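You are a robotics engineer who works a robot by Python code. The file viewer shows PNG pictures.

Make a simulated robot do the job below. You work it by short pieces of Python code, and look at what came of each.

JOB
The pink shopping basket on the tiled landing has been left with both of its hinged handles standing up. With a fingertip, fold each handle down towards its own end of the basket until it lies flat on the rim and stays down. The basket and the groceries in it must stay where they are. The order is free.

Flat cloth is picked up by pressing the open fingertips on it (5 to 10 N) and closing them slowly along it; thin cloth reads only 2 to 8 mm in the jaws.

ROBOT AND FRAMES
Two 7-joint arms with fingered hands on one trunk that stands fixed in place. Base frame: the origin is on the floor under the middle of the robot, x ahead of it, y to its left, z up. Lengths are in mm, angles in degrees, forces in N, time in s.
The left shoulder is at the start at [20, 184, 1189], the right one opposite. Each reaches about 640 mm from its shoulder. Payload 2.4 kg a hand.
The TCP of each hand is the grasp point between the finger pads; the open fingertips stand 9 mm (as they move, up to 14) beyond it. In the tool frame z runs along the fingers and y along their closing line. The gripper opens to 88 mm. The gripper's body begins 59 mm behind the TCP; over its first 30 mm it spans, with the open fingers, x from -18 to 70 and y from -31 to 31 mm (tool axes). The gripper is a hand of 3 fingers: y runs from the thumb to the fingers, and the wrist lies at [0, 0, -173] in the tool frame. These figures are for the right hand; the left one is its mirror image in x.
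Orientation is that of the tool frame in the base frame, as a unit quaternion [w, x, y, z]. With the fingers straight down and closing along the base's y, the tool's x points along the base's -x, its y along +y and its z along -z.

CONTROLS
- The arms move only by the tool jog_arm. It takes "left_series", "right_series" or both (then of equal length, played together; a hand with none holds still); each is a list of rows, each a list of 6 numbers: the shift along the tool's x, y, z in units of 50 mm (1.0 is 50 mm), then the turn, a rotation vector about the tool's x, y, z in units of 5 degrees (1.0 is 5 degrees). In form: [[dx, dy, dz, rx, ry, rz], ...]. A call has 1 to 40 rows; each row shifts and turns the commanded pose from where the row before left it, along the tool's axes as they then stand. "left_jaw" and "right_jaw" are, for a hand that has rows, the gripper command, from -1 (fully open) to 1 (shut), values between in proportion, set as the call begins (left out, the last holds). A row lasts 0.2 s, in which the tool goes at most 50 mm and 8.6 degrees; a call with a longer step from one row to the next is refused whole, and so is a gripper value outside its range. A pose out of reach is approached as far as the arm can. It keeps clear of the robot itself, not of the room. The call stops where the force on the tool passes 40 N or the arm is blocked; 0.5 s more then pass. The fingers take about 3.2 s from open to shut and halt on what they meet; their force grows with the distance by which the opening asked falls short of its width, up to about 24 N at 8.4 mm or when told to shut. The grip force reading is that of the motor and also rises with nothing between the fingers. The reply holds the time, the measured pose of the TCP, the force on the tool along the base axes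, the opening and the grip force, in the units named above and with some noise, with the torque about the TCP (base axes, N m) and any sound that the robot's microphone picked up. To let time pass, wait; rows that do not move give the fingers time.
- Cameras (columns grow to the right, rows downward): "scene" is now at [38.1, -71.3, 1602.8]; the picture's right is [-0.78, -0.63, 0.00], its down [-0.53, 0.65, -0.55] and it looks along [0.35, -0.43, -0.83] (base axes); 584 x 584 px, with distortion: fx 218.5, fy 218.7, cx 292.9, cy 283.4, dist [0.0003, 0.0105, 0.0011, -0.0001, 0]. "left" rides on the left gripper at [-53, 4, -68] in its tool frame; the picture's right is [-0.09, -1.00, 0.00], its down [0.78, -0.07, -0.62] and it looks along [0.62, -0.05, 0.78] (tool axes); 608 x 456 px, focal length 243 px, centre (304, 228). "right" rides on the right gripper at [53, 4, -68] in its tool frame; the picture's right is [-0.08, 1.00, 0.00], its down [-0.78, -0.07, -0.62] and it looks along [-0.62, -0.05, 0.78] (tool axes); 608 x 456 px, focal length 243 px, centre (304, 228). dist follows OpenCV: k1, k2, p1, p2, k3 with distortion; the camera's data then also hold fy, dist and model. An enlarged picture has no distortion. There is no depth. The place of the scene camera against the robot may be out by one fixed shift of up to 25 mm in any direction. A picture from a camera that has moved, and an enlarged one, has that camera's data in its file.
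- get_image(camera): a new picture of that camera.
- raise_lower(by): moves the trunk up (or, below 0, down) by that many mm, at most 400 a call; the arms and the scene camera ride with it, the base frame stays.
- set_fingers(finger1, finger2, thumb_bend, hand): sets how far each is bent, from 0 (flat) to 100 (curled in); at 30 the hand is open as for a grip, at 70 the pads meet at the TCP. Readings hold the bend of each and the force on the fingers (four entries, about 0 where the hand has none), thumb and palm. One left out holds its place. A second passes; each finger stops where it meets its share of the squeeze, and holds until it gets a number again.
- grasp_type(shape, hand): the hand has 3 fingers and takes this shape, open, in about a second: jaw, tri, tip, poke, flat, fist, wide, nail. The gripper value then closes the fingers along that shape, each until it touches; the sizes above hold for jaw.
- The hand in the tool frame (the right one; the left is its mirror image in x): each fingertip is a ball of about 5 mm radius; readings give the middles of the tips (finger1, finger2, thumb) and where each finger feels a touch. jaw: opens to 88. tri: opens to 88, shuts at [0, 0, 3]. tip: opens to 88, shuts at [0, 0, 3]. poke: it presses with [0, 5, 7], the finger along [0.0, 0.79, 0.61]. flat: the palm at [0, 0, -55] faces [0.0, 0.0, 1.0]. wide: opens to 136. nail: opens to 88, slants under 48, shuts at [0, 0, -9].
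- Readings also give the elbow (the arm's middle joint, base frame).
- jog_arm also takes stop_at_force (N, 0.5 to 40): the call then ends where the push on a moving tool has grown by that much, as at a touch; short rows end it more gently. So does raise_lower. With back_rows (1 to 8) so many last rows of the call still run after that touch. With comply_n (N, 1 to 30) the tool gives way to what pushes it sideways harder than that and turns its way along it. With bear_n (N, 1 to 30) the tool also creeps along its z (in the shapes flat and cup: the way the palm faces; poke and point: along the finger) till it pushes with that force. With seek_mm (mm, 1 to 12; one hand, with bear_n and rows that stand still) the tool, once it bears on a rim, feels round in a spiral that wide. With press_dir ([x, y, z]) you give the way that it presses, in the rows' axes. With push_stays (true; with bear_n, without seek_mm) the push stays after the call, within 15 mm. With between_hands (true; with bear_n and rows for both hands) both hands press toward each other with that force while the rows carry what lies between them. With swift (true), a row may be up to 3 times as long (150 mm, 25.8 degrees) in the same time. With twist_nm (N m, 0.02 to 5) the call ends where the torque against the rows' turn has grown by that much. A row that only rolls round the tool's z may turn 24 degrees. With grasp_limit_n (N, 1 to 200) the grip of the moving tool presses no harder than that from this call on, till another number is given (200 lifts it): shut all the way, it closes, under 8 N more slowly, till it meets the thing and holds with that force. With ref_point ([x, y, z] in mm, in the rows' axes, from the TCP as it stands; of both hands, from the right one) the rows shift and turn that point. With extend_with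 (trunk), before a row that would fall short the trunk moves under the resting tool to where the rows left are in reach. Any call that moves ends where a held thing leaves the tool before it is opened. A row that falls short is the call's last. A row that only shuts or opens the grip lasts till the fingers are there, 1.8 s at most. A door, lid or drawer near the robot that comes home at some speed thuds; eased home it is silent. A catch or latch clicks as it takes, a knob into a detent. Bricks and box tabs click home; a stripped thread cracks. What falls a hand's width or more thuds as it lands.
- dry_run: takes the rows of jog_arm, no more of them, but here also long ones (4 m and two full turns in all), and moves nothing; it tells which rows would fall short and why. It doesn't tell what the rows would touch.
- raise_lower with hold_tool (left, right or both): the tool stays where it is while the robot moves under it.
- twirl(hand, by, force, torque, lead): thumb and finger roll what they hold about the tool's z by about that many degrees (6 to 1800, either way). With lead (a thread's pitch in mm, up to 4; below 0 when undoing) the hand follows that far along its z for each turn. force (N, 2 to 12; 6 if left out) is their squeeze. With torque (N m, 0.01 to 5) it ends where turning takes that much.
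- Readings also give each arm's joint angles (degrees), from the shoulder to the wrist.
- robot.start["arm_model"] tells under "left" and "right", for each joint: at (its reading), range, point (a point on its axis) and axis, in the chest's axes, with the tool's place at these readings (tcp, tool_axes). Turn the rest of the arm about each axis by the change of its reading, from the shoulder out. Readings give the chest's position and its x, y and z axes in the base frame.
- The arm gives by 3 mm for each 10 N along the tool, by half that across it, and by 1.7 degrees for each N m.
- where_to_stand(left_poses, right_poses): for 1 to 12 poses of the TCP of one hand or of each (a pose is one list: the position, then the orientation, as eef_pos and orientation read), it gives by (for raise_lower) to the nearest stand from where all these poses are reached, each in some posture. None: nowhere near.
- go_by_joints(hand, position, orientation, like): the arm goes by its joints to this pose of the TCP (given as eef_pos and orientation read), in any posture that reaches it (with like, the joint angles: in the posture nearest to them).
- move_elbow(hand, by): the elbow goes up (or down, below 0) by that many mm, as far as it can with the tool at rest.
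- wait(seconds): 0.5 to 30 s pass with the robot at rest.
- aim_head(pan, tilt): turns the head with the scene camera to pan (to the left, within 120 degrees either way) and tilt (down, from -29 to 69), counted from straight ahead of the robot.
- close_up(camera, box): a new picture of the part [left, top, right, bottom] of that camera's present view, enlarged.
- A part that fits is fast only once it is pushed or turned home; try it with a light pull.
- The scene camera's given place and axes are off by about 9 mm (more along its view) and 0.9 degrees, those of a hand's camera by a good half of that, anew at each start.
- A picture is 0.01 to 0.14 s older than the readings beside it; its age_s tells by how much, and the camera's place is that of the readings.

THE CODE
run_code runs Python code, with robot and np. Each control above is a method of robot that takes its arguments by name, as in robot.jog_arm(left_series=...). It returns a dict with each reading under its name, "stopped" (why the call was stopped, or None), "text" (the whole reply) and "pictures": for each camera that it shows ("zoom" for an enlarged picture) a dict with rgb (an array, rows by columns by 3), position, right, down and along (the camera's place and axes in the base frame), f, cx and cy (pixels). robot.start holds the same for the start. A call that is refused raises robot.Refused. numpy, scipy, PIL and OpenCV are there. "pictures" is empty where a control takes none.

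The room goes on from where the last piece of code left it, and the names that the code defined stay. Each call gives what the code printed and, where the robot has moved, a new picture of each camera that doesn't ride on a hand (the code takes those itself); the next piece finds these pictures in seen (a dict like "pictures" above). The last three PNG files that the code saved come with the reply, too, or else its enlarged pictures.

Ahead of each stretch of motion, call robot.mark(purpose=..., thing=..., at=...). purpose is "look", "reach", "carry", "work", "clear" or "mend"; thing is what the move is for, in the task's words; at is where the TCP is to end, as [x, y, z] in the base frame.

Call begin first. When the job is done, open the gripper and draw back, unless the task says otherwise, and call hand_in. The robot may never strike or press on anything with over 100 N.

Request:
begin()

```text
The code runs in /workdir/runs/start0.
time: 0.0
left_eef_pos: [325.3, -24.5, 1007.8]
left_orientation: [0.0, 0.0, 1.0, 0.001]
left_contact_force: [-0.5, -0.3, 0.4]
left_torque: [-0.01, 0.01, 0.01]
left_gripper_width: 87.9
left_gripper_force: 0.1
left_shape: jaw
left_bend: [30.0, 30.0, 30.0]
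left_finger forces: [0.0, 0.0, 0.1, 0.0, 0.1, 0.0]
left_fingertips: [[-8.0, 49.2, 3.9], [8.2, 49.4, 3.3], [-0.4, -50.3, 3.1]]
left_joint angles: [109.9, 2.1, 63.3, 87.2, 113.0, 66.7, -14.4]
left_elbow: [249.7, 172.7, 1262.4]
right_eef_pos: [108.1, -451.2, 953.4]
right_orientation: [0.001, 0.0, 1.0, 0.001]
right_contact_force: [0.2, 0.1, -0.4]
right_torque: [-0.01, 0.01, 0.01]
right_gripper_width: 88.1
right_gripper_force: 0.1
right_shape: jaw
right_bend: [30.0, 30.0, 30.0]
right_finger forces: [0.1, 0.0, 0.1, 0.0, 0.0, 0.0]
right_fingertips: [[7.4, 49.1, 3.8], [-8.2, 49.3, 3.6], [0.1, -49.8, 3.2]]
right_joint angles: [125.8, 30.5, -64.1, 116.0, -106.7, 38.8, -40.8]
right_elbow: [184.7, -325.0, 1293.0]
trunk travel left (down, up): [-403.0, 427.0]
chest position: [0.4, -0.7, 1189.2]
chest axes: [[1.0, 0.0, -0.0002], [0.0, 1.0, 0.0002], [0.0002, -0.0002, 1.0]]
head pan, tilt: [-50.9, 56.4]
at 0 s; pictures: scene
```

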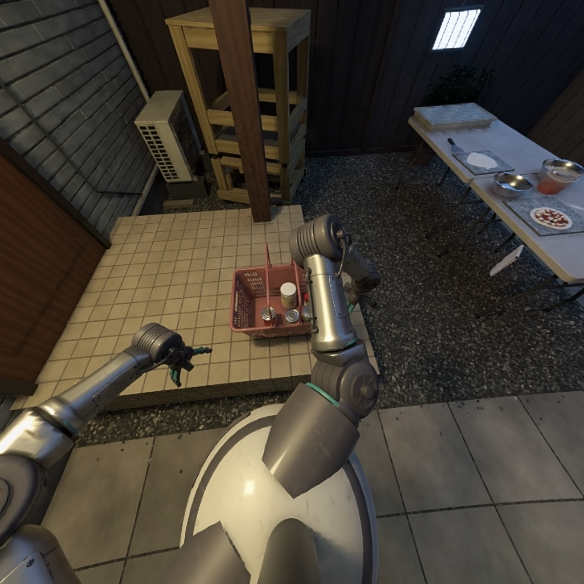

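```python
from PIL import Image
import json
def save(p,name,scale=1):
    im=Image.fromarray(p['rgb'].astype('uint8'))
    if scale!=1: im=im.resize((int(im.width*scale),int(im.height*scale)),Image.LANCZOS)
    im.save(name)
def info(p): return {k:(np.round(v,4).tolist() if not isinstance(v,str) else v) for k,v in p.items() if k!='rgb'}
z0=robot.close_up(camera='scene',box=[215,225,345,355])['pictures']['zoom']
print(info(z0),z0['rgb'].shape)
save(z0,'z0.png')
r0=robot.get_image(camera='right')['pictures']['right'];save(r0,'r0.png',1.5);print(info(r0))
l0=robot.get_image(camera='left')['pictures']['left'];save(l0,'l0.png',1.5);print(info(l0))
print(robot.start['arm_model'])
print(info(robot.start['pictures']['scene']))
```

```text
{'position': [38.1, -71.3, 1602.8], 'right': [-0.7759, -0.6309, 0.0001], 'down': [-0.5255, 0.6462, -0.5534], 'along': [0.3491, -0.4294, -0.8329], 'f': 981.3, 'cx': 349.8, 'cy': 262.7, 'age_s': 0.025} (584, 584, 3)
{'position': [58.4, -447.5, 1021.0], 'right': [0.0853, 0.9964, -0.0004], 'down': [0.7808, -0.0666, 0.6213], 'along': [0.619, -0.0533, -0.7836], 'f': 242.8, 'cx': 304.0, 'cy': 228.0, 'age_s': 0.024}
{'position': [377.6, -21.5, 1078.1], 'right': [0.0848, -0.9964, 0.0003], 'down': [-0.7806, -0.0662, 0.6215], 'along': [-0.6193, -0.0529, -0.7834], 'f': 242.8, 'cx': 304.0, 'cy': 228.0, 'age_s': 0.016}
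{'left': {'at': [109.85, 2.06, 63.25, 87.17, 113.02, 66.74, -14.41], 'range': [[-66.0, 170.0], [-23.0, 147.0], [-147.0, 147.0], [2.0, 144.0], [-164.0, 164.0], [-115.0, 115.0], [-172.0, 172.0]], 'point': [[19.7, 123.4, 0.2], [19.7, 184.5, 0.2], [87.2, 187.1, 24.6], [249.3, 169.7, 70.6], [289.9, 109.0, 52.2], [324.3, -24.6, -7.1], [324.4, -24.6, -62.1]], 'axis': [[0.0, -1.0, 0.0002], [-0.3398, 0.0001, 0.9405], [-0.9399, -0.0361, -0.3396], [0.2882, 0.4497, -0.8454], [-0.2294, 0.8896, 0.395], [0.9684, 0.2496, 0.0004], [-0.0004, -0.0001, 1.0]], 'slides': [False, False, False, False, False, False, False], 'tcp': [324.4, -24.6, -180.2], 'tool_axes': [[-1.0, -0.0007, -0.0004], [-0.0007, 1.0, 0.0001], [0.0004, 0.0001, -1.0]]}, 'right': {'at': [125.77, 30.51, -64.11, 115.98, -106.73, 38.82, -40.84], 'range': [[-66.0, 170.0], [-23.0, 147.0], [-147.0, 147.0], [2.0, 144.0], [-164.0, 164.0], [-115.0, 115.0], [-172.0, 172.0]], 'point': [[19.7, -123.0, 0.3], [19.7, -184.1, 0.3], [69.9, -220.6, 36.4], [183.9, -325.9, 104.5], [170.1, -380.3, 54.2], [108.5, -451.5, -62.8], [108.6, -451.5, -117.8]], 'axis': [[0.0, -1.0, 0.0002], [0.5847, -0.0001, -0.8112], [0.6989, -0.5077, 0.5038], [0.7059, 0.3761, -0.6002], [-0.4097, -0.4744, -0.7792], [0.7565, -0.654, 0.0003], [0.0003, -0.0002, -1.0]], 'slides': [False, False, False, False, False, False, False], 'tcp': [108.6, -451.5, -235.9], 'tool_axes': [[-1.0, 0.0001, -0.0003], [0.0001, 1.0, -0.0002], [0.0003, -0.0002, -1.0]]}}
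{'position': [38.1, -71.3, 1602.8], 'right': [-0.7759, -0.6309, 0.0001], 'down': [-0.5255, 0.6462, -0.5534], 'along': [0.3491, -0.4294, -0.8329], 'f': 218.5, 'cx': 292.9, 'cy': 283.4, 'fy': 218.7, 'dist': [0.0003, 0.0105, 0.0011, -0.0001, 0.0], 'model': 'radial', 'age_s': 0.025}
at 0 s; pictures: z0.png, r0.png, l0.png
```

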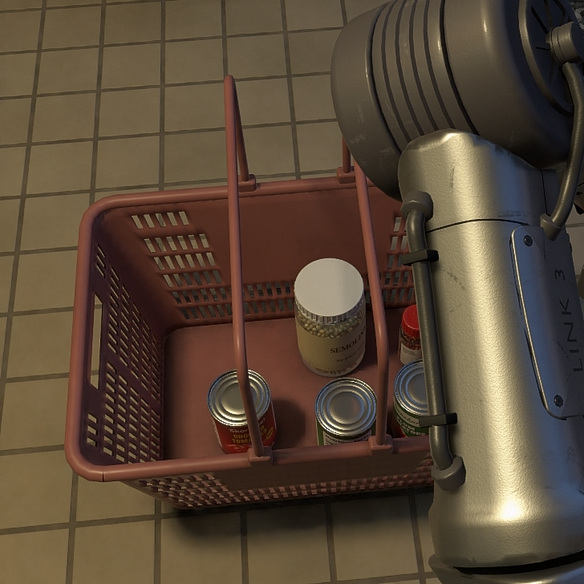

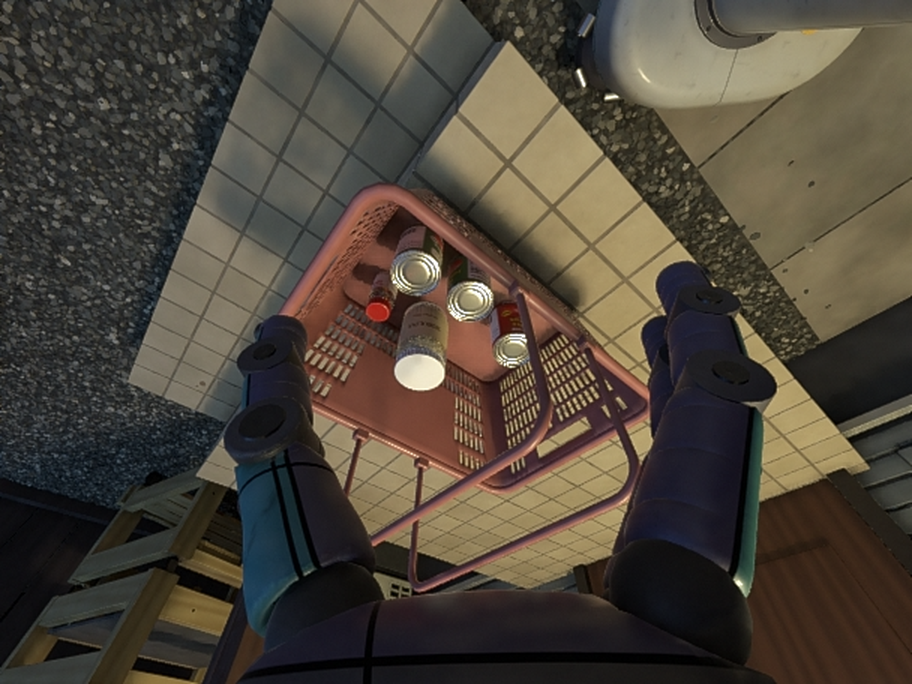

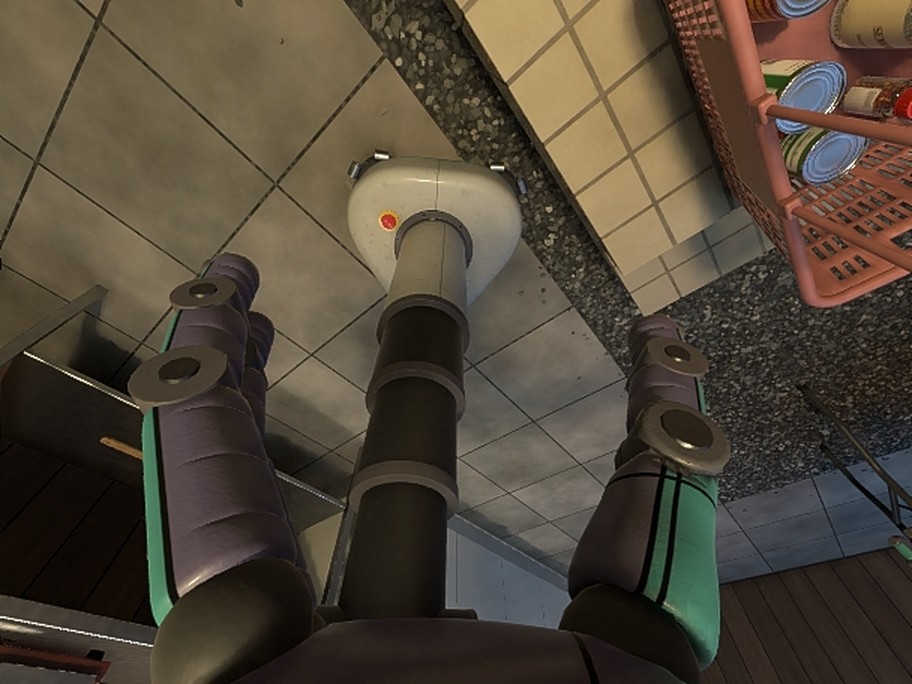

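```python
zr=robot.close_up(camera='right',box=[170,110,460,400])['pictures']['zoom'];save(zr,'zr.png',2);print(info(zr),zr['rgb'].shape)
zl=robot.close_up(camera='left',box=[388,0,608,220])['pictures']['zoom'];save(zl,'zl.png',2);print(info(zl),zl['rgb'].shape)
zs=robot.close_up(camera='scene',box=[224,236,328,340])['pictures']['zoom'];save(zs,'zs.png',2);print(info(zs),zs['rgb'].shape)
```

```text
{'position': [58.4, -447.5, 1021.0], 'right': [0.0853, 0.9964, -0.0004], 'down': [0.7808, -0.0666, 0.6213], 'along': [0.619, -0.0533, -0.7836], 'f': 381.7, 'cx': 286.7, 'cy': 185.5, 'age_s': 0.024} (456, 608, 3)
{'position': [377.6, -21.5, 1078.1], 'right': [0.0848, -0.9964, 0.0003], 'down': [-0.7806, -0.0662, 0.6215], 'along': [-0.6193, -0.0529, -0.7834], 'f': 503.2, 'cx': -22.1, 'cy': 472.6, 'age_s': 0.016} (456, 608, 3)
{'position': [38.1, -71.3, 1602.8], 'right': [-0.7759, -0.6309, 0.0001], 'down': [-0.5255, 0.6462, -0.5534], 'along': [0.3491, -0.4294, -0.8329], 'f': 1226.8, 'cx': 386.8, 'cy': 266.4, 'age_s': 0.025} (584, 584, 3)
at 0 s; pictures: zr.png, zl.png, zs.png
```

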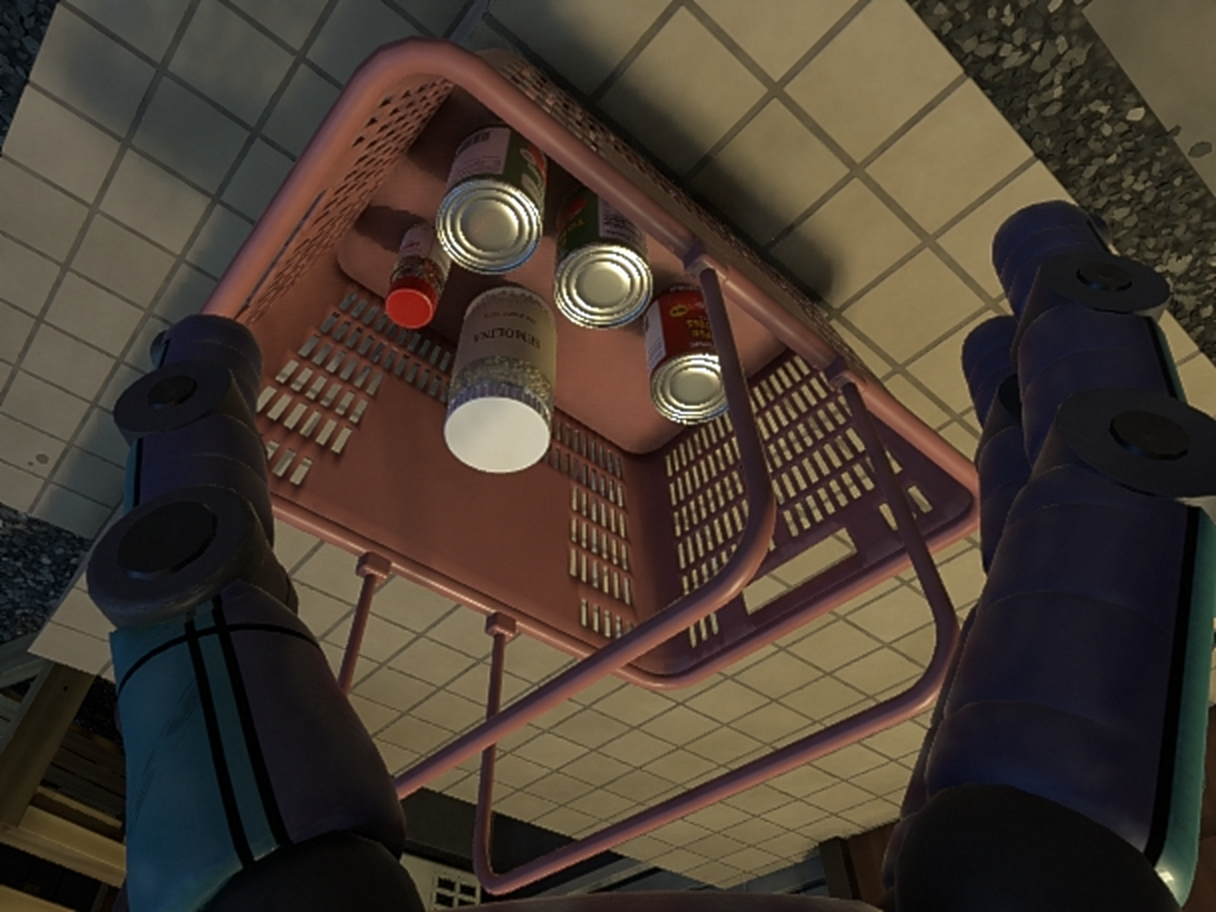

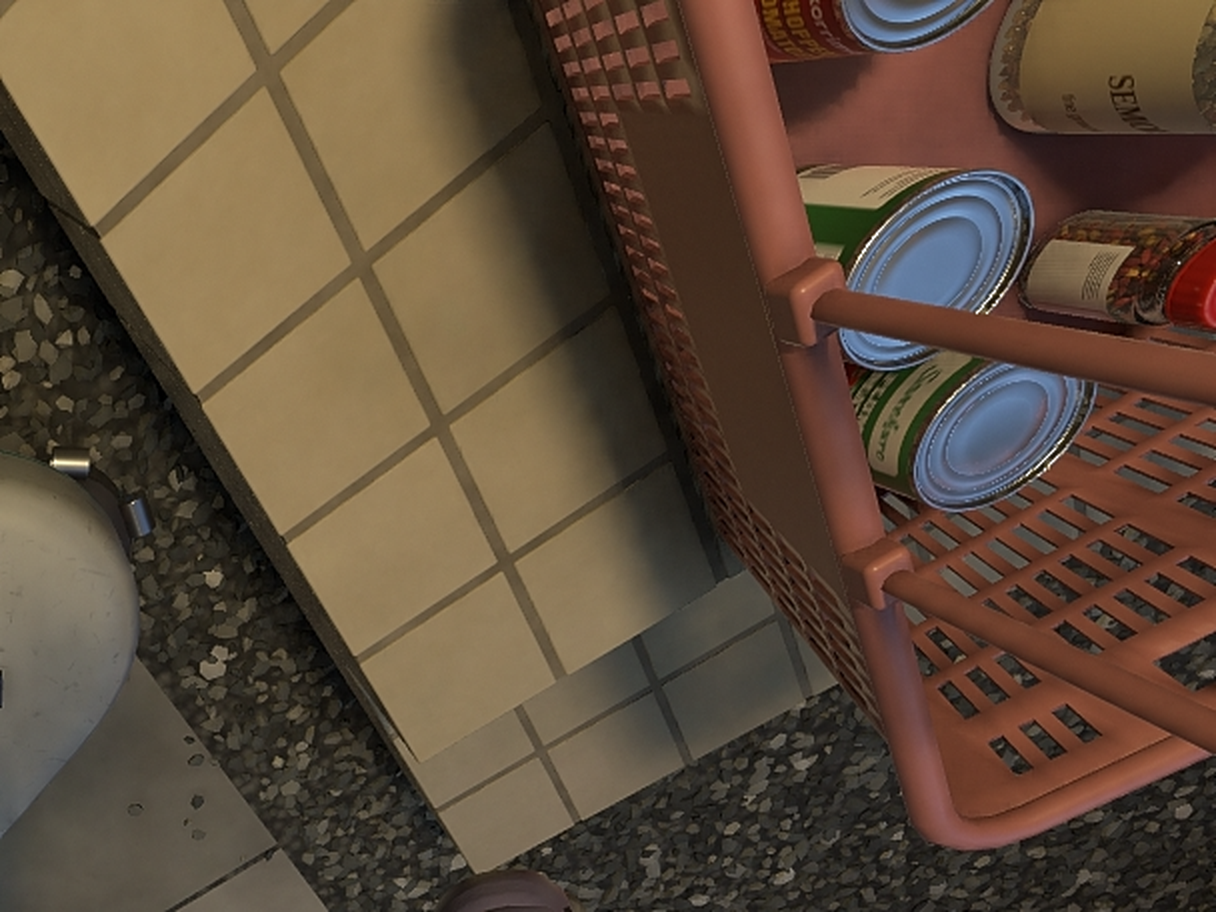

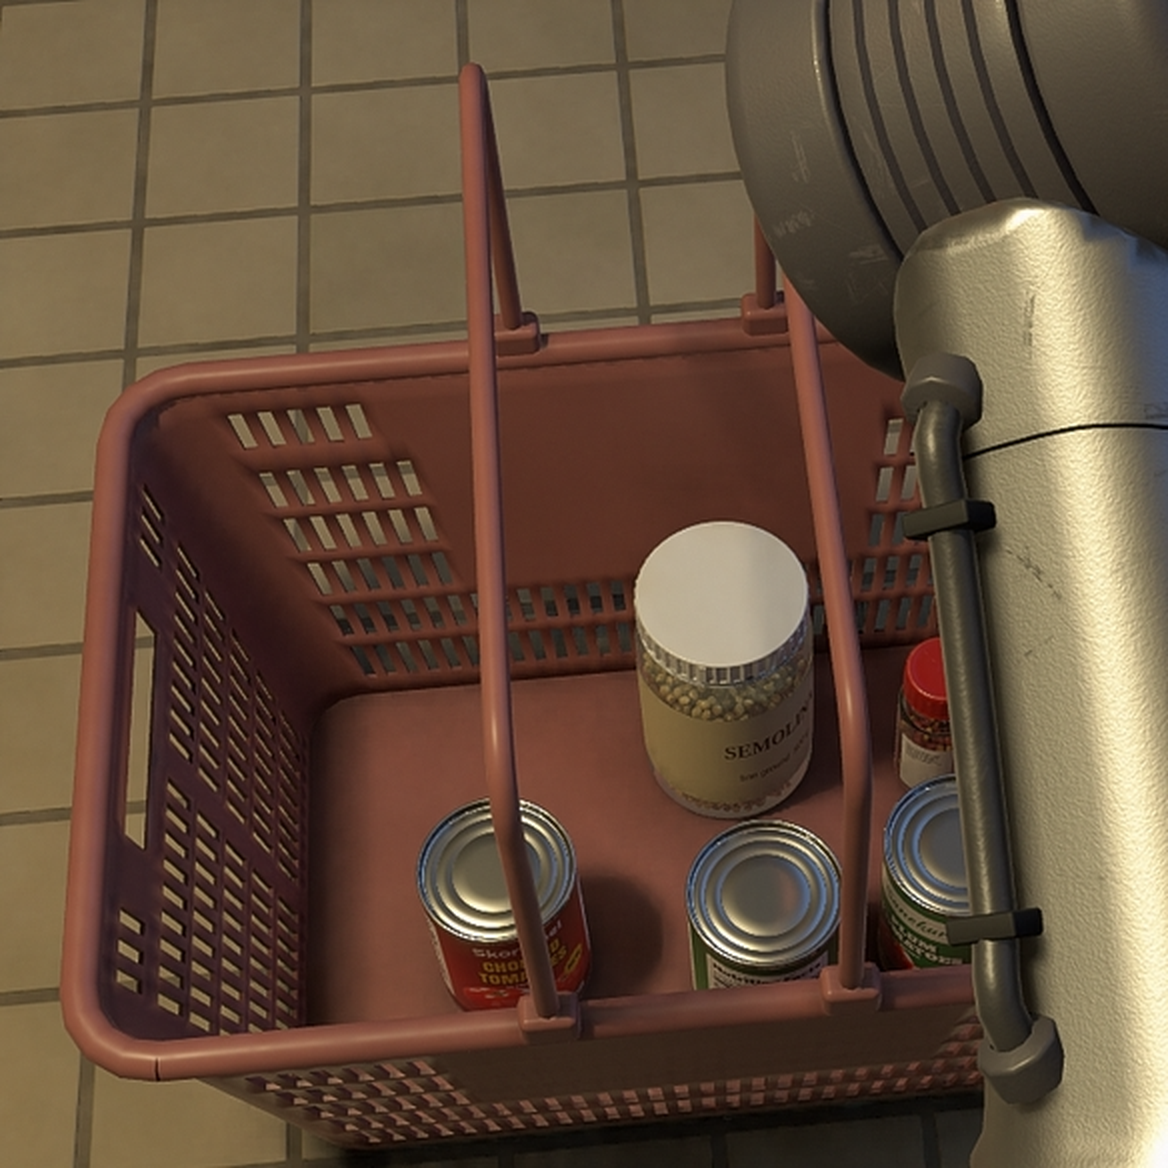

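```python
def ray(p,u,v,s=1):
    u=(u+.5)/s-.5; v=(v+.5)/s-.5
    d=np.array(p['along'])+np.array(p['right'])*(u-p['cx'])/p['f']+np.array(p['down'])*(v-p['cy'])/p['f']
    return np.array(p['position'],float),d/np.linalg.norm(d)
def tri(rs):
    A=np.zeros((3,3));b=np.zeros(3)
    for o,d in rs:
        M=np.eye(3)-np.outer(d,d);A+=M;b+=M@o
    X=np.linalg.solve(A,b)
    return X,[round(float(np.linalg.norm(np.cross(X-o,d))),1) for o,d in rs]
def proj(p,X,s=1):
    d=np.asarray(X,float)-np.array(p['position'])
    z=d@np.array(p['along'])
    return np.stack([(p['cx']+p['f']*(d@np.array(p['right']))/z+.5)*s-.5,(p['cy']+p['f']*(d@np.array(p['down']))/z+.5)*s-.5],-1)
def onz(r,z):
    o,d=r; return o+d*(z-o[2])/d[2]
P={}
for n,rs in dict(An=[ray(zs,547,1007,2),ray(zr,845,380,2),ray(zl,822,303,2)],
  Bn=[ray(zs,852,979,2),ray(zr,705,268,2),ray(zl,893,580,2)],
  An2=[ray(zr,845,380,2),ray(zl,822,303,2)],
  Bn2=[ray(zr,705,268,2),ray(zl,893,580,2)],
  An3=[ray(zs,547,1007,2),ray(zr,845,380,2)],
  Bn3=[ray(zs,852,979,2),ray(zr,705,268,2)],
  Af=[ray(zs,513,322,2),ray(zr,501,628,2)],Bf=[ray(zs,766,302,2),ray(zr,373,568,2)],
  Atf=[ray(zs,472,75,2),ray(zr,492,883,2)],Atn=[ray(zs,497,745,2),ray(zr,938,685,2)],Btn=[ray(zs,852,720,2),ray(zr,752,560,2)],
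  jar=[ray(zs,722,594,2),ray(zr,498,434,2)],can1=[ray(zs,497,870,2),ray(zr,692,388,2)],can2=[ray(zs,765,893,2),ray(zr,603,286,2),ray(zl,935,268,2)]).items():
    X,e=tri(rs);P[n]=X;print(n,X.round(1),e)
```

```text
An [ 356.6 -315.3  672.9] [2.3, 3.7, 5.7]
Bn [ 270.  -400.4  675.2] [4.3, 3.6, 5.8]
An2 [ 357.9 -315.2  673.2] [4.7, 4.7]
Bn2 [ 272.5 -399.2  675.5] [4.2, 4.2]
An3 [ 353.  -314.   674.3] [0.9, 0.9]
Bn3 [ 263.6 -398.2  683.7] [0.0, 0.0]
Af [ 600.8 -559.6  669.3] [7.8, 7.8]
Bf [ 513.9 -644.2  670.4] [8.7, 8.7]
Atf [ 594.3 -550.   851.2] [6.8, 6.8]
Atn [ 367.9 -325.4  856.2] [2.7, 2.7]
Btn [ 277.3 -407.9  858.6] [4.0, 4.0]
jar [ 455.6 -543.5  593.8] [4.5, 4.5]
can1 [ 463.8 -385.8  540.6] [0.6, 0.6]
can2 [ 364.8 -457.   536.8] [6.2, 5.6, 8.6]
at 0 s; pictures: none, as the robot has not moved
```

```python
za=robot.close_up(camera='scene',box=[140,315,230,405])['pictures']['zoom'];save(za,'za.png',2)
zb=robot.close_up(camera='scene',box=[310,240,400,330])['pictures']['zoom'];save(zb,'zb.png',2)
zc=robot.close_up(camera='scene',box=[150,180,400,430])['pictures']['zoom'];save(zc,'zc.png',2)
from scipy.spatial.transform import Rotation as Rot
def Rq(q): return Rot.from_quat([q[1],q[2],q[3],q[0]]).as_matrix()
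def qR(R):
    q=Rot.from_matrix(R).as_quat(); return [float(q[3]),float(q[0]),float(q[1]),float(q[2])]
S=robot.start
print(S.keys())
for h,p in (('left',za),('right',zb)):
    T=np.array(S[h+'_eef_pos'])+np.array(S[h+'_fingertips'])@Rq(S[h+'_orientation']).T
    print(h,T.round(1),proj(p,T,2).round())
```

```text
dict_keys(['stopped', 'text', 'time', 'left_eef_pos', 'left_orientation', 'left_contact_force', 'left_torque', 'left_gripper_width', 'left_gripper_force', 'left_shape', 'left_bend', 'left_finger forces', 'left_fingertips', 'left_joint angles', 'left_elbow', 'right_eef_pos', 'right_orientation', 'right_contact_force', 'right_torque', 'right_gripper_width', 'right_gripper_force', 'right_shape', 'right_bend', 'right_finger forces', 'right_fingertips', 'right_joint angles', 'right_elbow', 'trunk travel left (down, up)', 'chest position', 'chest axes', 'head pan, tilt', 'pictures', 'arm_model'])
left [[ 333.3   24.7 1004. ]
 [ 317.1   24.9 1004.6]
 [ 325.7  -74.8 1004.6]] [[515. 802.]
 [562. 858.]
 [937. 435.]]
right [[ 100.7 -402.1  949.7]
 [ 116.3 -401.9  949.9]
 [ 108.  -501.   950.1]] [[ 420. 1024.]
 [ 366.  988.]
 [ 595.  740.]]
at 0 s; pictures: za.png, zb.png, zc.png
```

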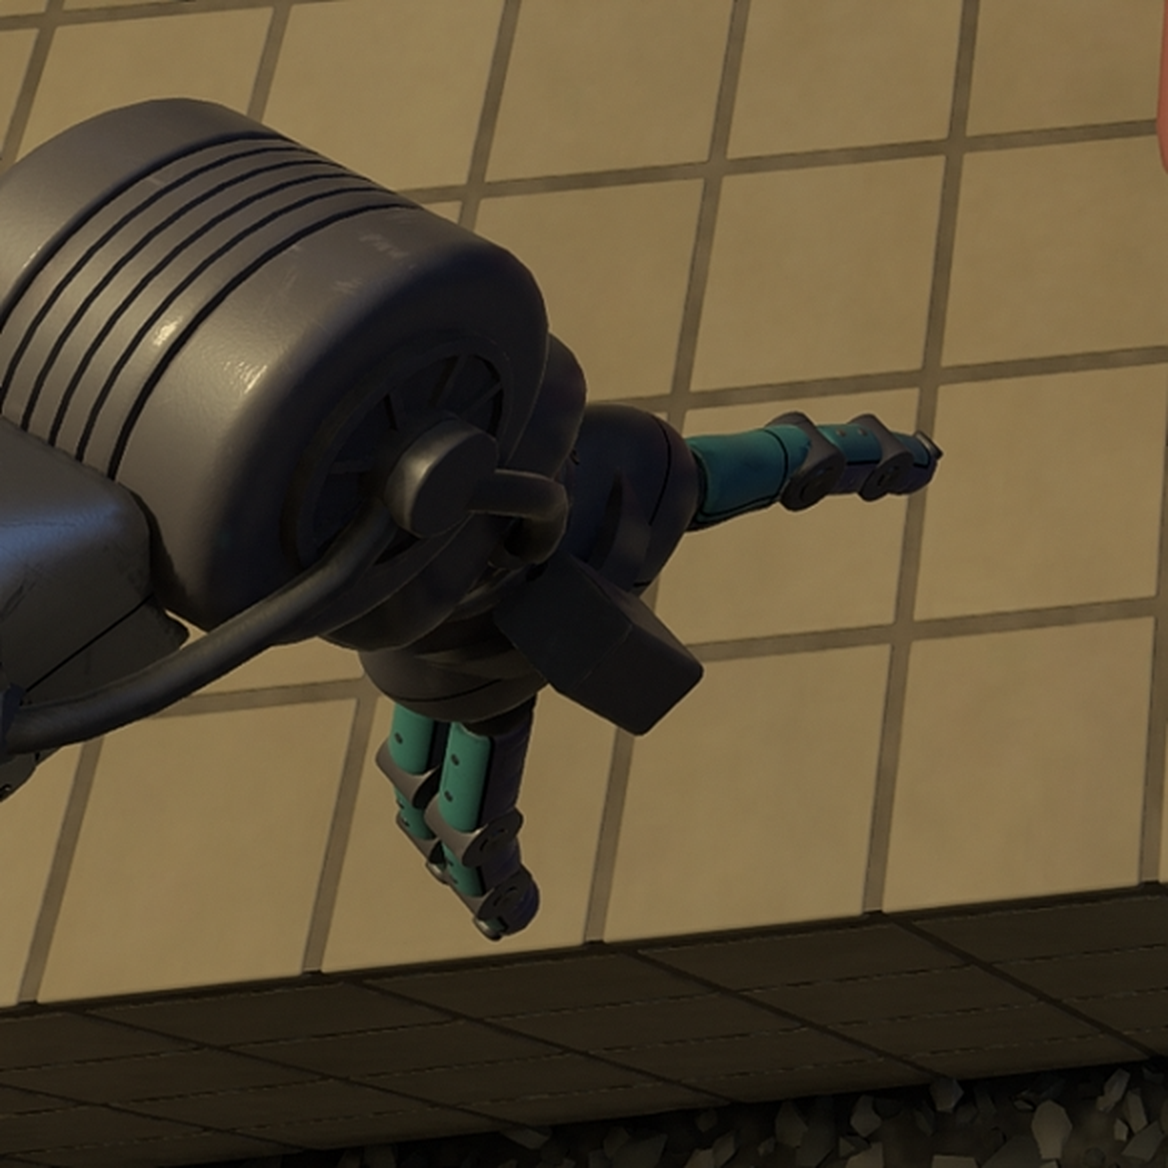

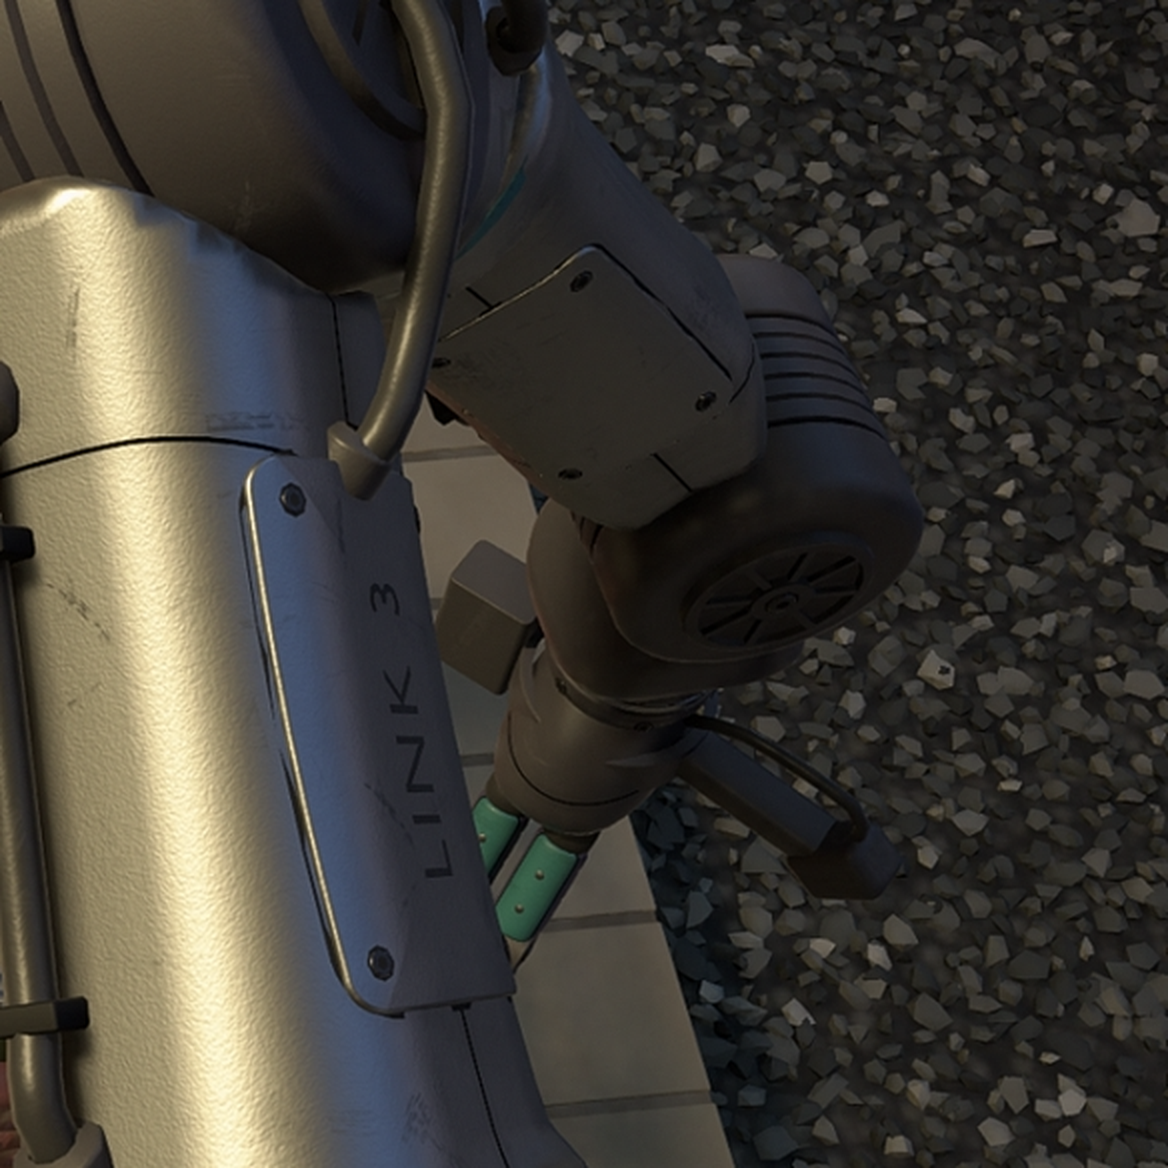

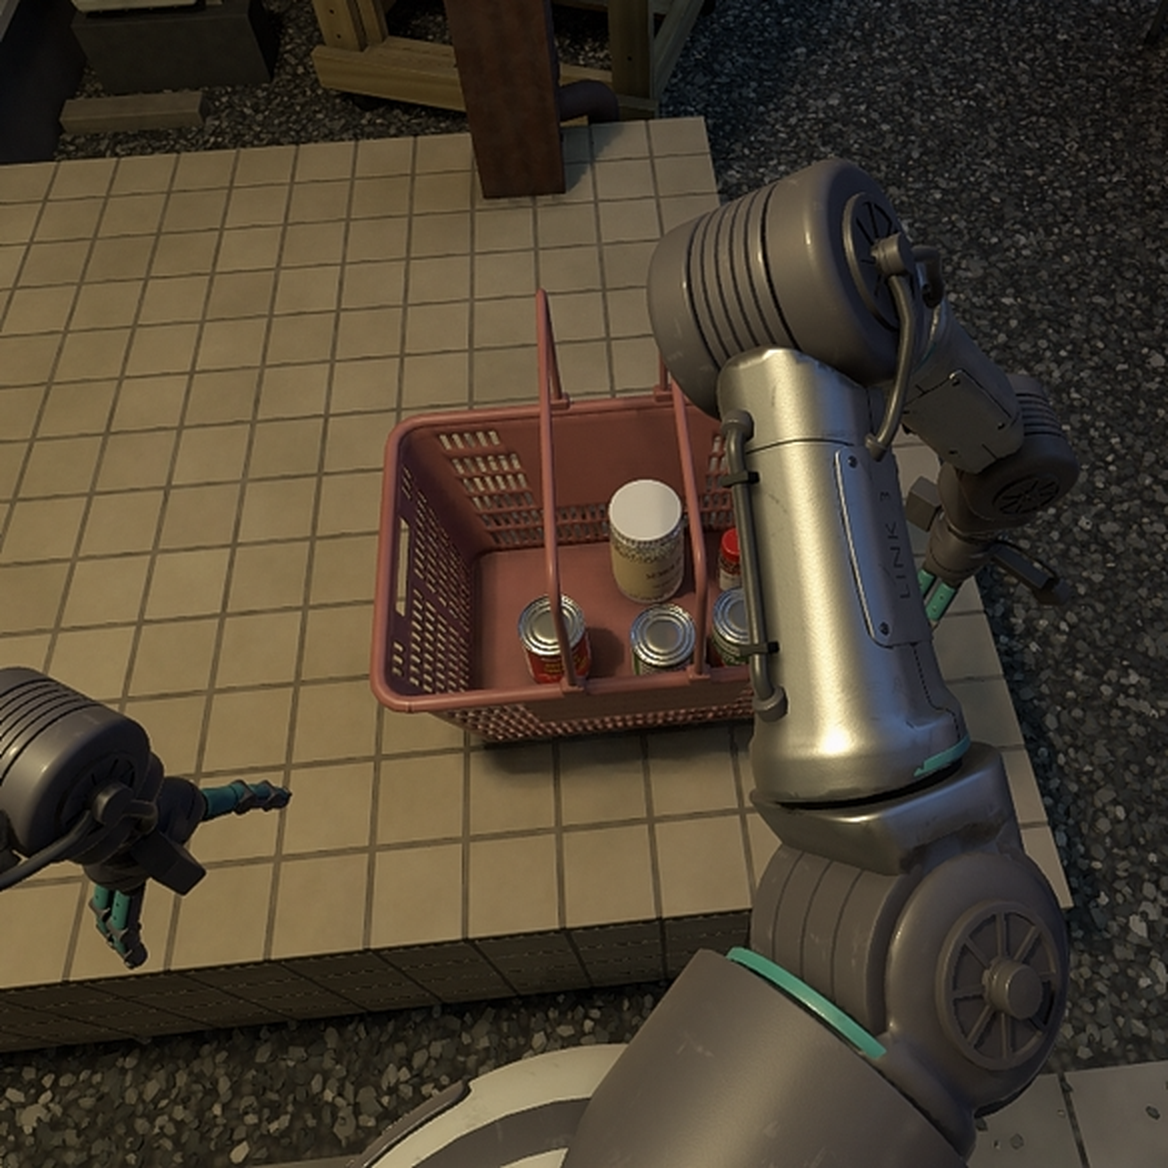

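```python
from scipy.optimize import least_squares
from PIL import ImageDraw
def corr(p,c):
    # c: 3 shift + 3 rot (deg) in camera frame
    M=np.array([p['right'],p['down'],p['along']]).T
    U,_,Vt=np.linalg.svd(M);M=U@Vt
    M2=M@Rot.from_rotvec(np.radians(c[3:])).as_matrix()
    q=dict(p);q['position']=np.array(p['position'])+M@c[:3];q['right'],q['down'],q['along']=M2.T
    return q
# basket: cx,cy,yaw,zrim,L,W,a,Wh,hb,H,tA,tB,rc,rh
def frame(b):
    y=np.radians(b[2]);u=np.array([np.cos(y),np.sin(y),0]);v=np.array([np.sin(y),-np.cos(y),0])
    return np.array([b[0],b[1],b[3]]),u,v
Z=np.array([0,0,1.])
def rim(b):
    c,u,v=frame(b);L,W,r=b[4],b[5],b[12];pts=[]
    for k,(su,sv) in enumerate([(1,1),(-1,1),(-1,-1),(1,-1)]):
        for t in np.radians(np.linspace(90*k,90*k+90,10)):
            pts.append(c+u*(su*(L-r)+r*np.cos(t))+v*(sv*(W-r)+r*np.sin(t)))
    pts.append(pts[0]);return np.array(pts)
def handle(b,s,t=None):
    c,u,v=frame(b);a,Wh,hb,H,r=b[6],b[7],b[8],b[9],b[13]
    t=np.radians((b[10] if s>0 else b[11]) if t is None else t)
    o=c+s*a*u+hb*Z;e=Z*np.cos(t)+s*u*np.sin(t)
    pts=[o-Wh*v]
    for w in np.radians(np.linspace(0,90,8)): pts.append(o+v*(-(Wh-r)-r*np.cos(w))+e*(H-r+r*np.sin(w)))
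    for w in np.radians(np.linspace(90,0,8)): pts.append(o+v*((Wh-r)+r*np.cos(w))+e*(H-r+r*np.sin(w)))
    pts.append(o+Wh*v);return np.array(pts)
def dpoly(q,pl):
    a=pl[:-1];d=pl[1:]-a;t=np.clip(((q-a)*d).sum(1)/((d*d).sum(1)+1e-9),0,1)
    e=q-(a+d*t[:,None]);n=np.linalg.norm(e,axis=1);i=n.argmin()
    return n[i]*np.sign(d[i,0]*e[i,1]-d[i,1]*e[i,0])
obs=[dict(p=zs,c=0,s=2,sig=3,pts=dict(An=(547,1007),Af=(513,322),Bn=(852,979),Bf=(766,302)),
  rim=[(300,368),(420,357),(640,340),(112,450),(98,620),(84,850),(80,980),(250,1055),(450,1033),(700,1010),(940,987),(135,395),(100,1045)],
  A=[(477,200),(484,400),(492,640),(520,890),(505,240)],B=[(803,340),(822,500),(843,650),(855,890),(765,260)]),
 dict(p=zr,c=1,s=2,sig=2.5,pts=dict(An=(845,380),Af=(501,628),Bn=(705,268),Bf=(373,568)),
  rim=[(235,290),(300,192),(350,118),(420,55),(520,113),(620,195),(780,322),(930,447),(320,530),(440,588),(580,650),(665,680),(780,626),(900,563)],
  A=[(890,490),(925,570),(850,733),(700,797),(570,855),(486,820),(496,680)],B=[(730,370),(752,470),(660,630),(550,697),(430,768),(356,640)]),
 dict(p=zl,c=2,s=2,sig=4,pts=dict(An=(822,303),Bn=(893,580)),
  rim=[(722,30),(765,200),(825,440),(890,680),(920,790),(1080,806),(1180,762),(965,832)],
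  A=[(1000,340),(1200,376)],B=[(1050,655),(1200,725)])]
b0=np.array([435,-480,45,660,240,172,61,172,12,190,0,0,35,30.])
extra=[]
def res(x):
    b=x[:14];C=x[14:].reshape(3,6);r=[]
    for o in obs:
        p=corr(o['p'],C[o['c']]);A=handle(b,1,o.get('tA'));B=handle(b,-1,o.get('tB'))
        K=dict(An=A[0],Af=A[-1],Bn=B[0],Bf=B[-1])
        for k,q in o['pts'].items(): r+=list((proj(p,K[k],o['s'])-q)/o['sig'])
        for k,X in (('rim',rim(b)),('A',A),('B',B)):
            pl=proj(p,X,o['s'])
            r+=[dpoly(np.array(q,float),pl)/o['sig'] for q in o.get(k,[])]
    ps,pr,pl_=corr(zs,C[0]),corr(zr,C[1]),corr(zl,C[2])
    for m in ([(ps,722,594),(pr,498,434)],[(ps,497,870),(pr,692,388)],[(ps,765,893),(pr,603,286),(pl_,938,268)],[(pr,490,226),(pl_,1005,433)]):
        X,_=tri([ray(p,u,v,2) for p,u,v in m])
        for p,u,v in m: r+=list((proj(p,X,2)-(u,v))/3)
    pa=corr(za,C[0])
    r+=list((proj(pa,[325.7,-74.8,1004.6],2)-(915,465))/10)+list((proj(pa,[317.1,24.9,1004.6],2)-(520,890))/14)
    r+=list(C[0]/[12,12,14,.6,.6,.6])+list(C[1]/[3,3,4,.35,.35,.35])+list(C[2]/[3,3,4,.35,.35,.35])
    for f in extra: r+=list(f(b,C))
    return np.array(r)
sol=least_squares(res,np.r_[b0,np.zeros(18)],loss='soft_l1')
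x=sol.x;b=x[:14];C=x[14:].reshape(3,6)
sd=np.sqrt(np.diag(np.linalg.inv(sol.jac.T@sol.jac)))
for n,v,s in zip('cx,cy,yaw,zrim,L,W,a,Wh,hb,H,tA,tB,rc,rh'.split(','),b,sd):print(n,round(v,1),round(s,1))
print(C.round(2),np.sqrt((sol.fun**2).mean()))
def overlay(p,ci,name,s=2,tA=None,tB=None):
    im=Image.fromarray(p['rgb'].astype('uint8'));im=im.resize((im.width*s,im.height*s),Image.LANCZOS);d=ImageDraw.Draw(im);q=corr(p,C[ci])
    for X,col in ((rim(b),'cyan'),(handle(b,1,tA),'lime'),(handle(b,-1,tB),'yellow')):
        X=np.concatenate([np.linspace(X[i],X[i+1],12) for i in range(len(X)-1)])
        ok=((X-q['position'])@q['along'])>20;U=proj(q,X,s)
        for i in range(len(X)-1):
            if ok[i] and ok[i+1]: d.line([tuple(U[i]),tuple(U[i+1])],fill=col)
    im.save(name)
overlay(zr,1,'o1.png');overlay(zs,0,'o2.png')
```

```text
cx 440.4 4.6
cy -479.5 4.4
yaw 44.9 0.3
zrim 655.4 7.1
L 250.2 2.4
W 172.9 1.8
a 60.4 0.7
Wh 173.5 2.0
hb 15.9 1.6
H 188.8 2.8
tA 0.0 0.4
tB -0.4 0.4
rc 34.6 2.3
rh 52.7 11.2
[[ 0.7   6.52 24.7   0.31 -0.47  0.16]
 [-0.96  0.65 -7.68 -0.33 -0.45 -0.19]
 [ 0.87 -1.4   0.67 -0.28 -0.32 -0.56]] 0.7411200690168466
at 0 s; pictures: o1.png, o2.png
```

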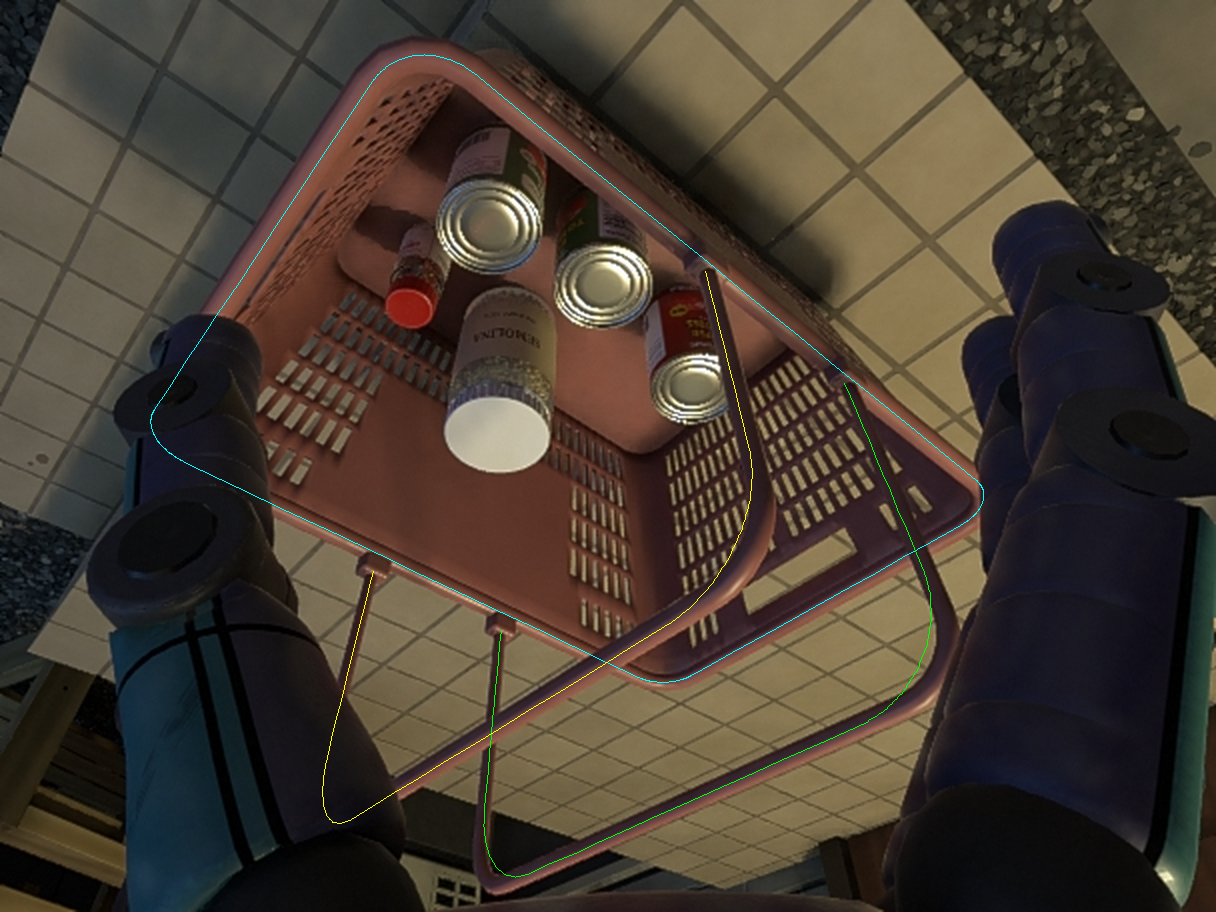

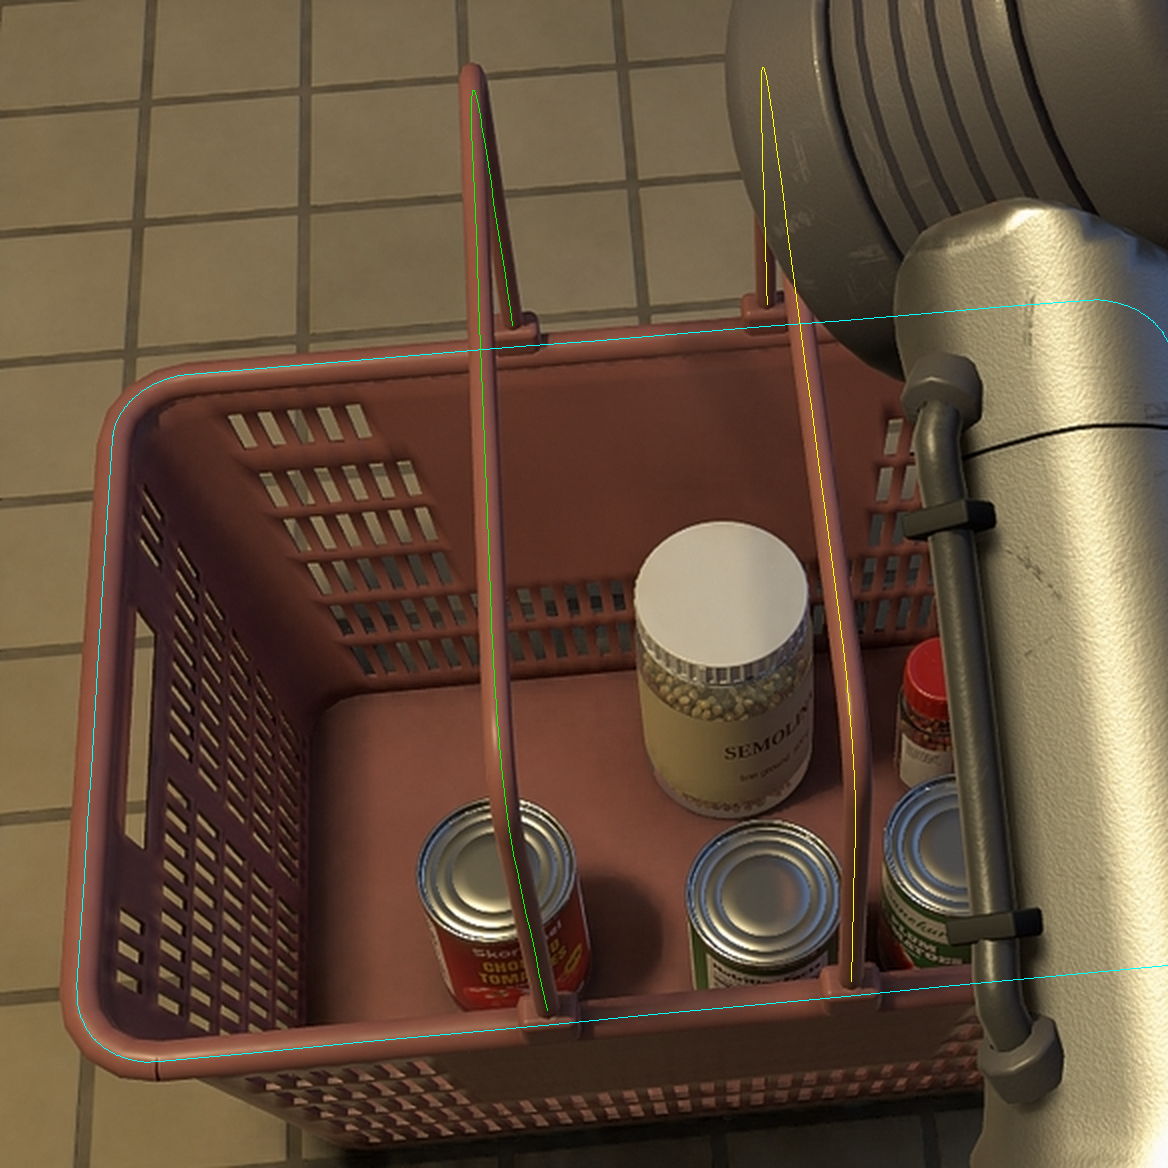

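```python
obs[1]['A']+=[(948,630),(938,680),(915,704),(497,886),(483,865)]
obs[1]['B']+=[(762,520),(750,562),(722,592)]
obs[0]['A']+=[(472,75)]
sol=least_squares(res,x,loss='soft_l1');x=sol.x;b=x[:14];C=x[14:].reshape(3,6);print(b.round(1),C.round(2))
c,u,v=frame(b)
robot.mark(purpose='reach',thing='right handle of the pink shopping basket',at=(c-30*u-100*v+200*Z).round().tolist())
r=robot.grasp_type(shape='poke',hand='right');print(r['text'])
r1=robot.get_image(camera='right')['pictures']['right'];save(r1,'r1.png',2)
zb=robot.close_up(camera='scene',box=[320,270,380,330])['pictures']['zoom'];save(zb,'zb.png',1)
```

```text
[ 4.414e+02 -4.804e+02  4.500e+01  6.553e+02  2.505e+02  1.733e+02
  6.050e+01  1.738e+02  1.590e+01  1.886e+02  0.000e+00 -4.000e-01
  3.440e+01 -7.900e+00] [[ 1.42  5.96 23.44  0.34 -0.52  0.07]
 [-0.75  0.48 -7.44 -0.4  -0.56 -0.16]
 [ 1.03 -1.52  0.31 -0.29 -0.26 -0.61]]
time: 1.6
left_eef_pos: [325.3, -24.5, 1007.8]
left_orientation: [0.0, 0.0, 1.0, 0.001]
left_contact_force: [-0.2, 0.2, 0.2]
left_torque: [0.04, 0.02, -0.02]
left_gripper_width: 87.9
left_gripper_force: 0.1
left_shape: jaw
left_bend: [30.0, 30.0, 30.0]
left_finger forces: [0.1, 0.0, 0.1, 0.0, 0.0, 0.0]
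left_fingertips: [[-8.0, 49.2, 3.9], [8.2, 49.4, 3.3], [-0.4, -50.3, 3.1]]
left_joint angles: [109.9, 2.1, 63.3, 87.2, 113.0, 66.7, -14.4]
left_elbow: [249.7, 172.7, 1262.4]
right_eef_pos: [108.0, -451.2, 953.4]
right_orientation: [0.001, 0.0, 1.0, 0.001]
right_contact_force: [-0.3, 0.4, 0.0]
right_torque: [0.02, 0.0, -0.01]
right_gripper_width: 0.0
right_gripper_force: 0.0
right_shape: poke
right_bend: [79.0, 79.0, 100.0]
right_finger forces: [0.0, 0.0, 0.1, 0.1, 0.0, 0.1]
right_fingertips: [[7.5, 7.2, -18.6], [-8.3, 6.7, -19.6], [-0.5, 6.2, -0.5]]
right_joint angles: [125.8, 30.5, -64.1, 116.0, -106.7, 38.8, -40.8]
right_elbow: [184.7, -325.0, 1293.0]
trunk travel left (down, up): [-403.0, 427.0]
chest position: [0.4, -0.7, 1189.2]
chest axes: [[1.0, 0.0, -0.0002], [0.0, 1.0, 0.0001], [0.0002, -0.0001, 1.0]]
head pan, tilt: [-50.9, 56.4]
at 2 s; pictures: scene, r1.png, zb.png
```

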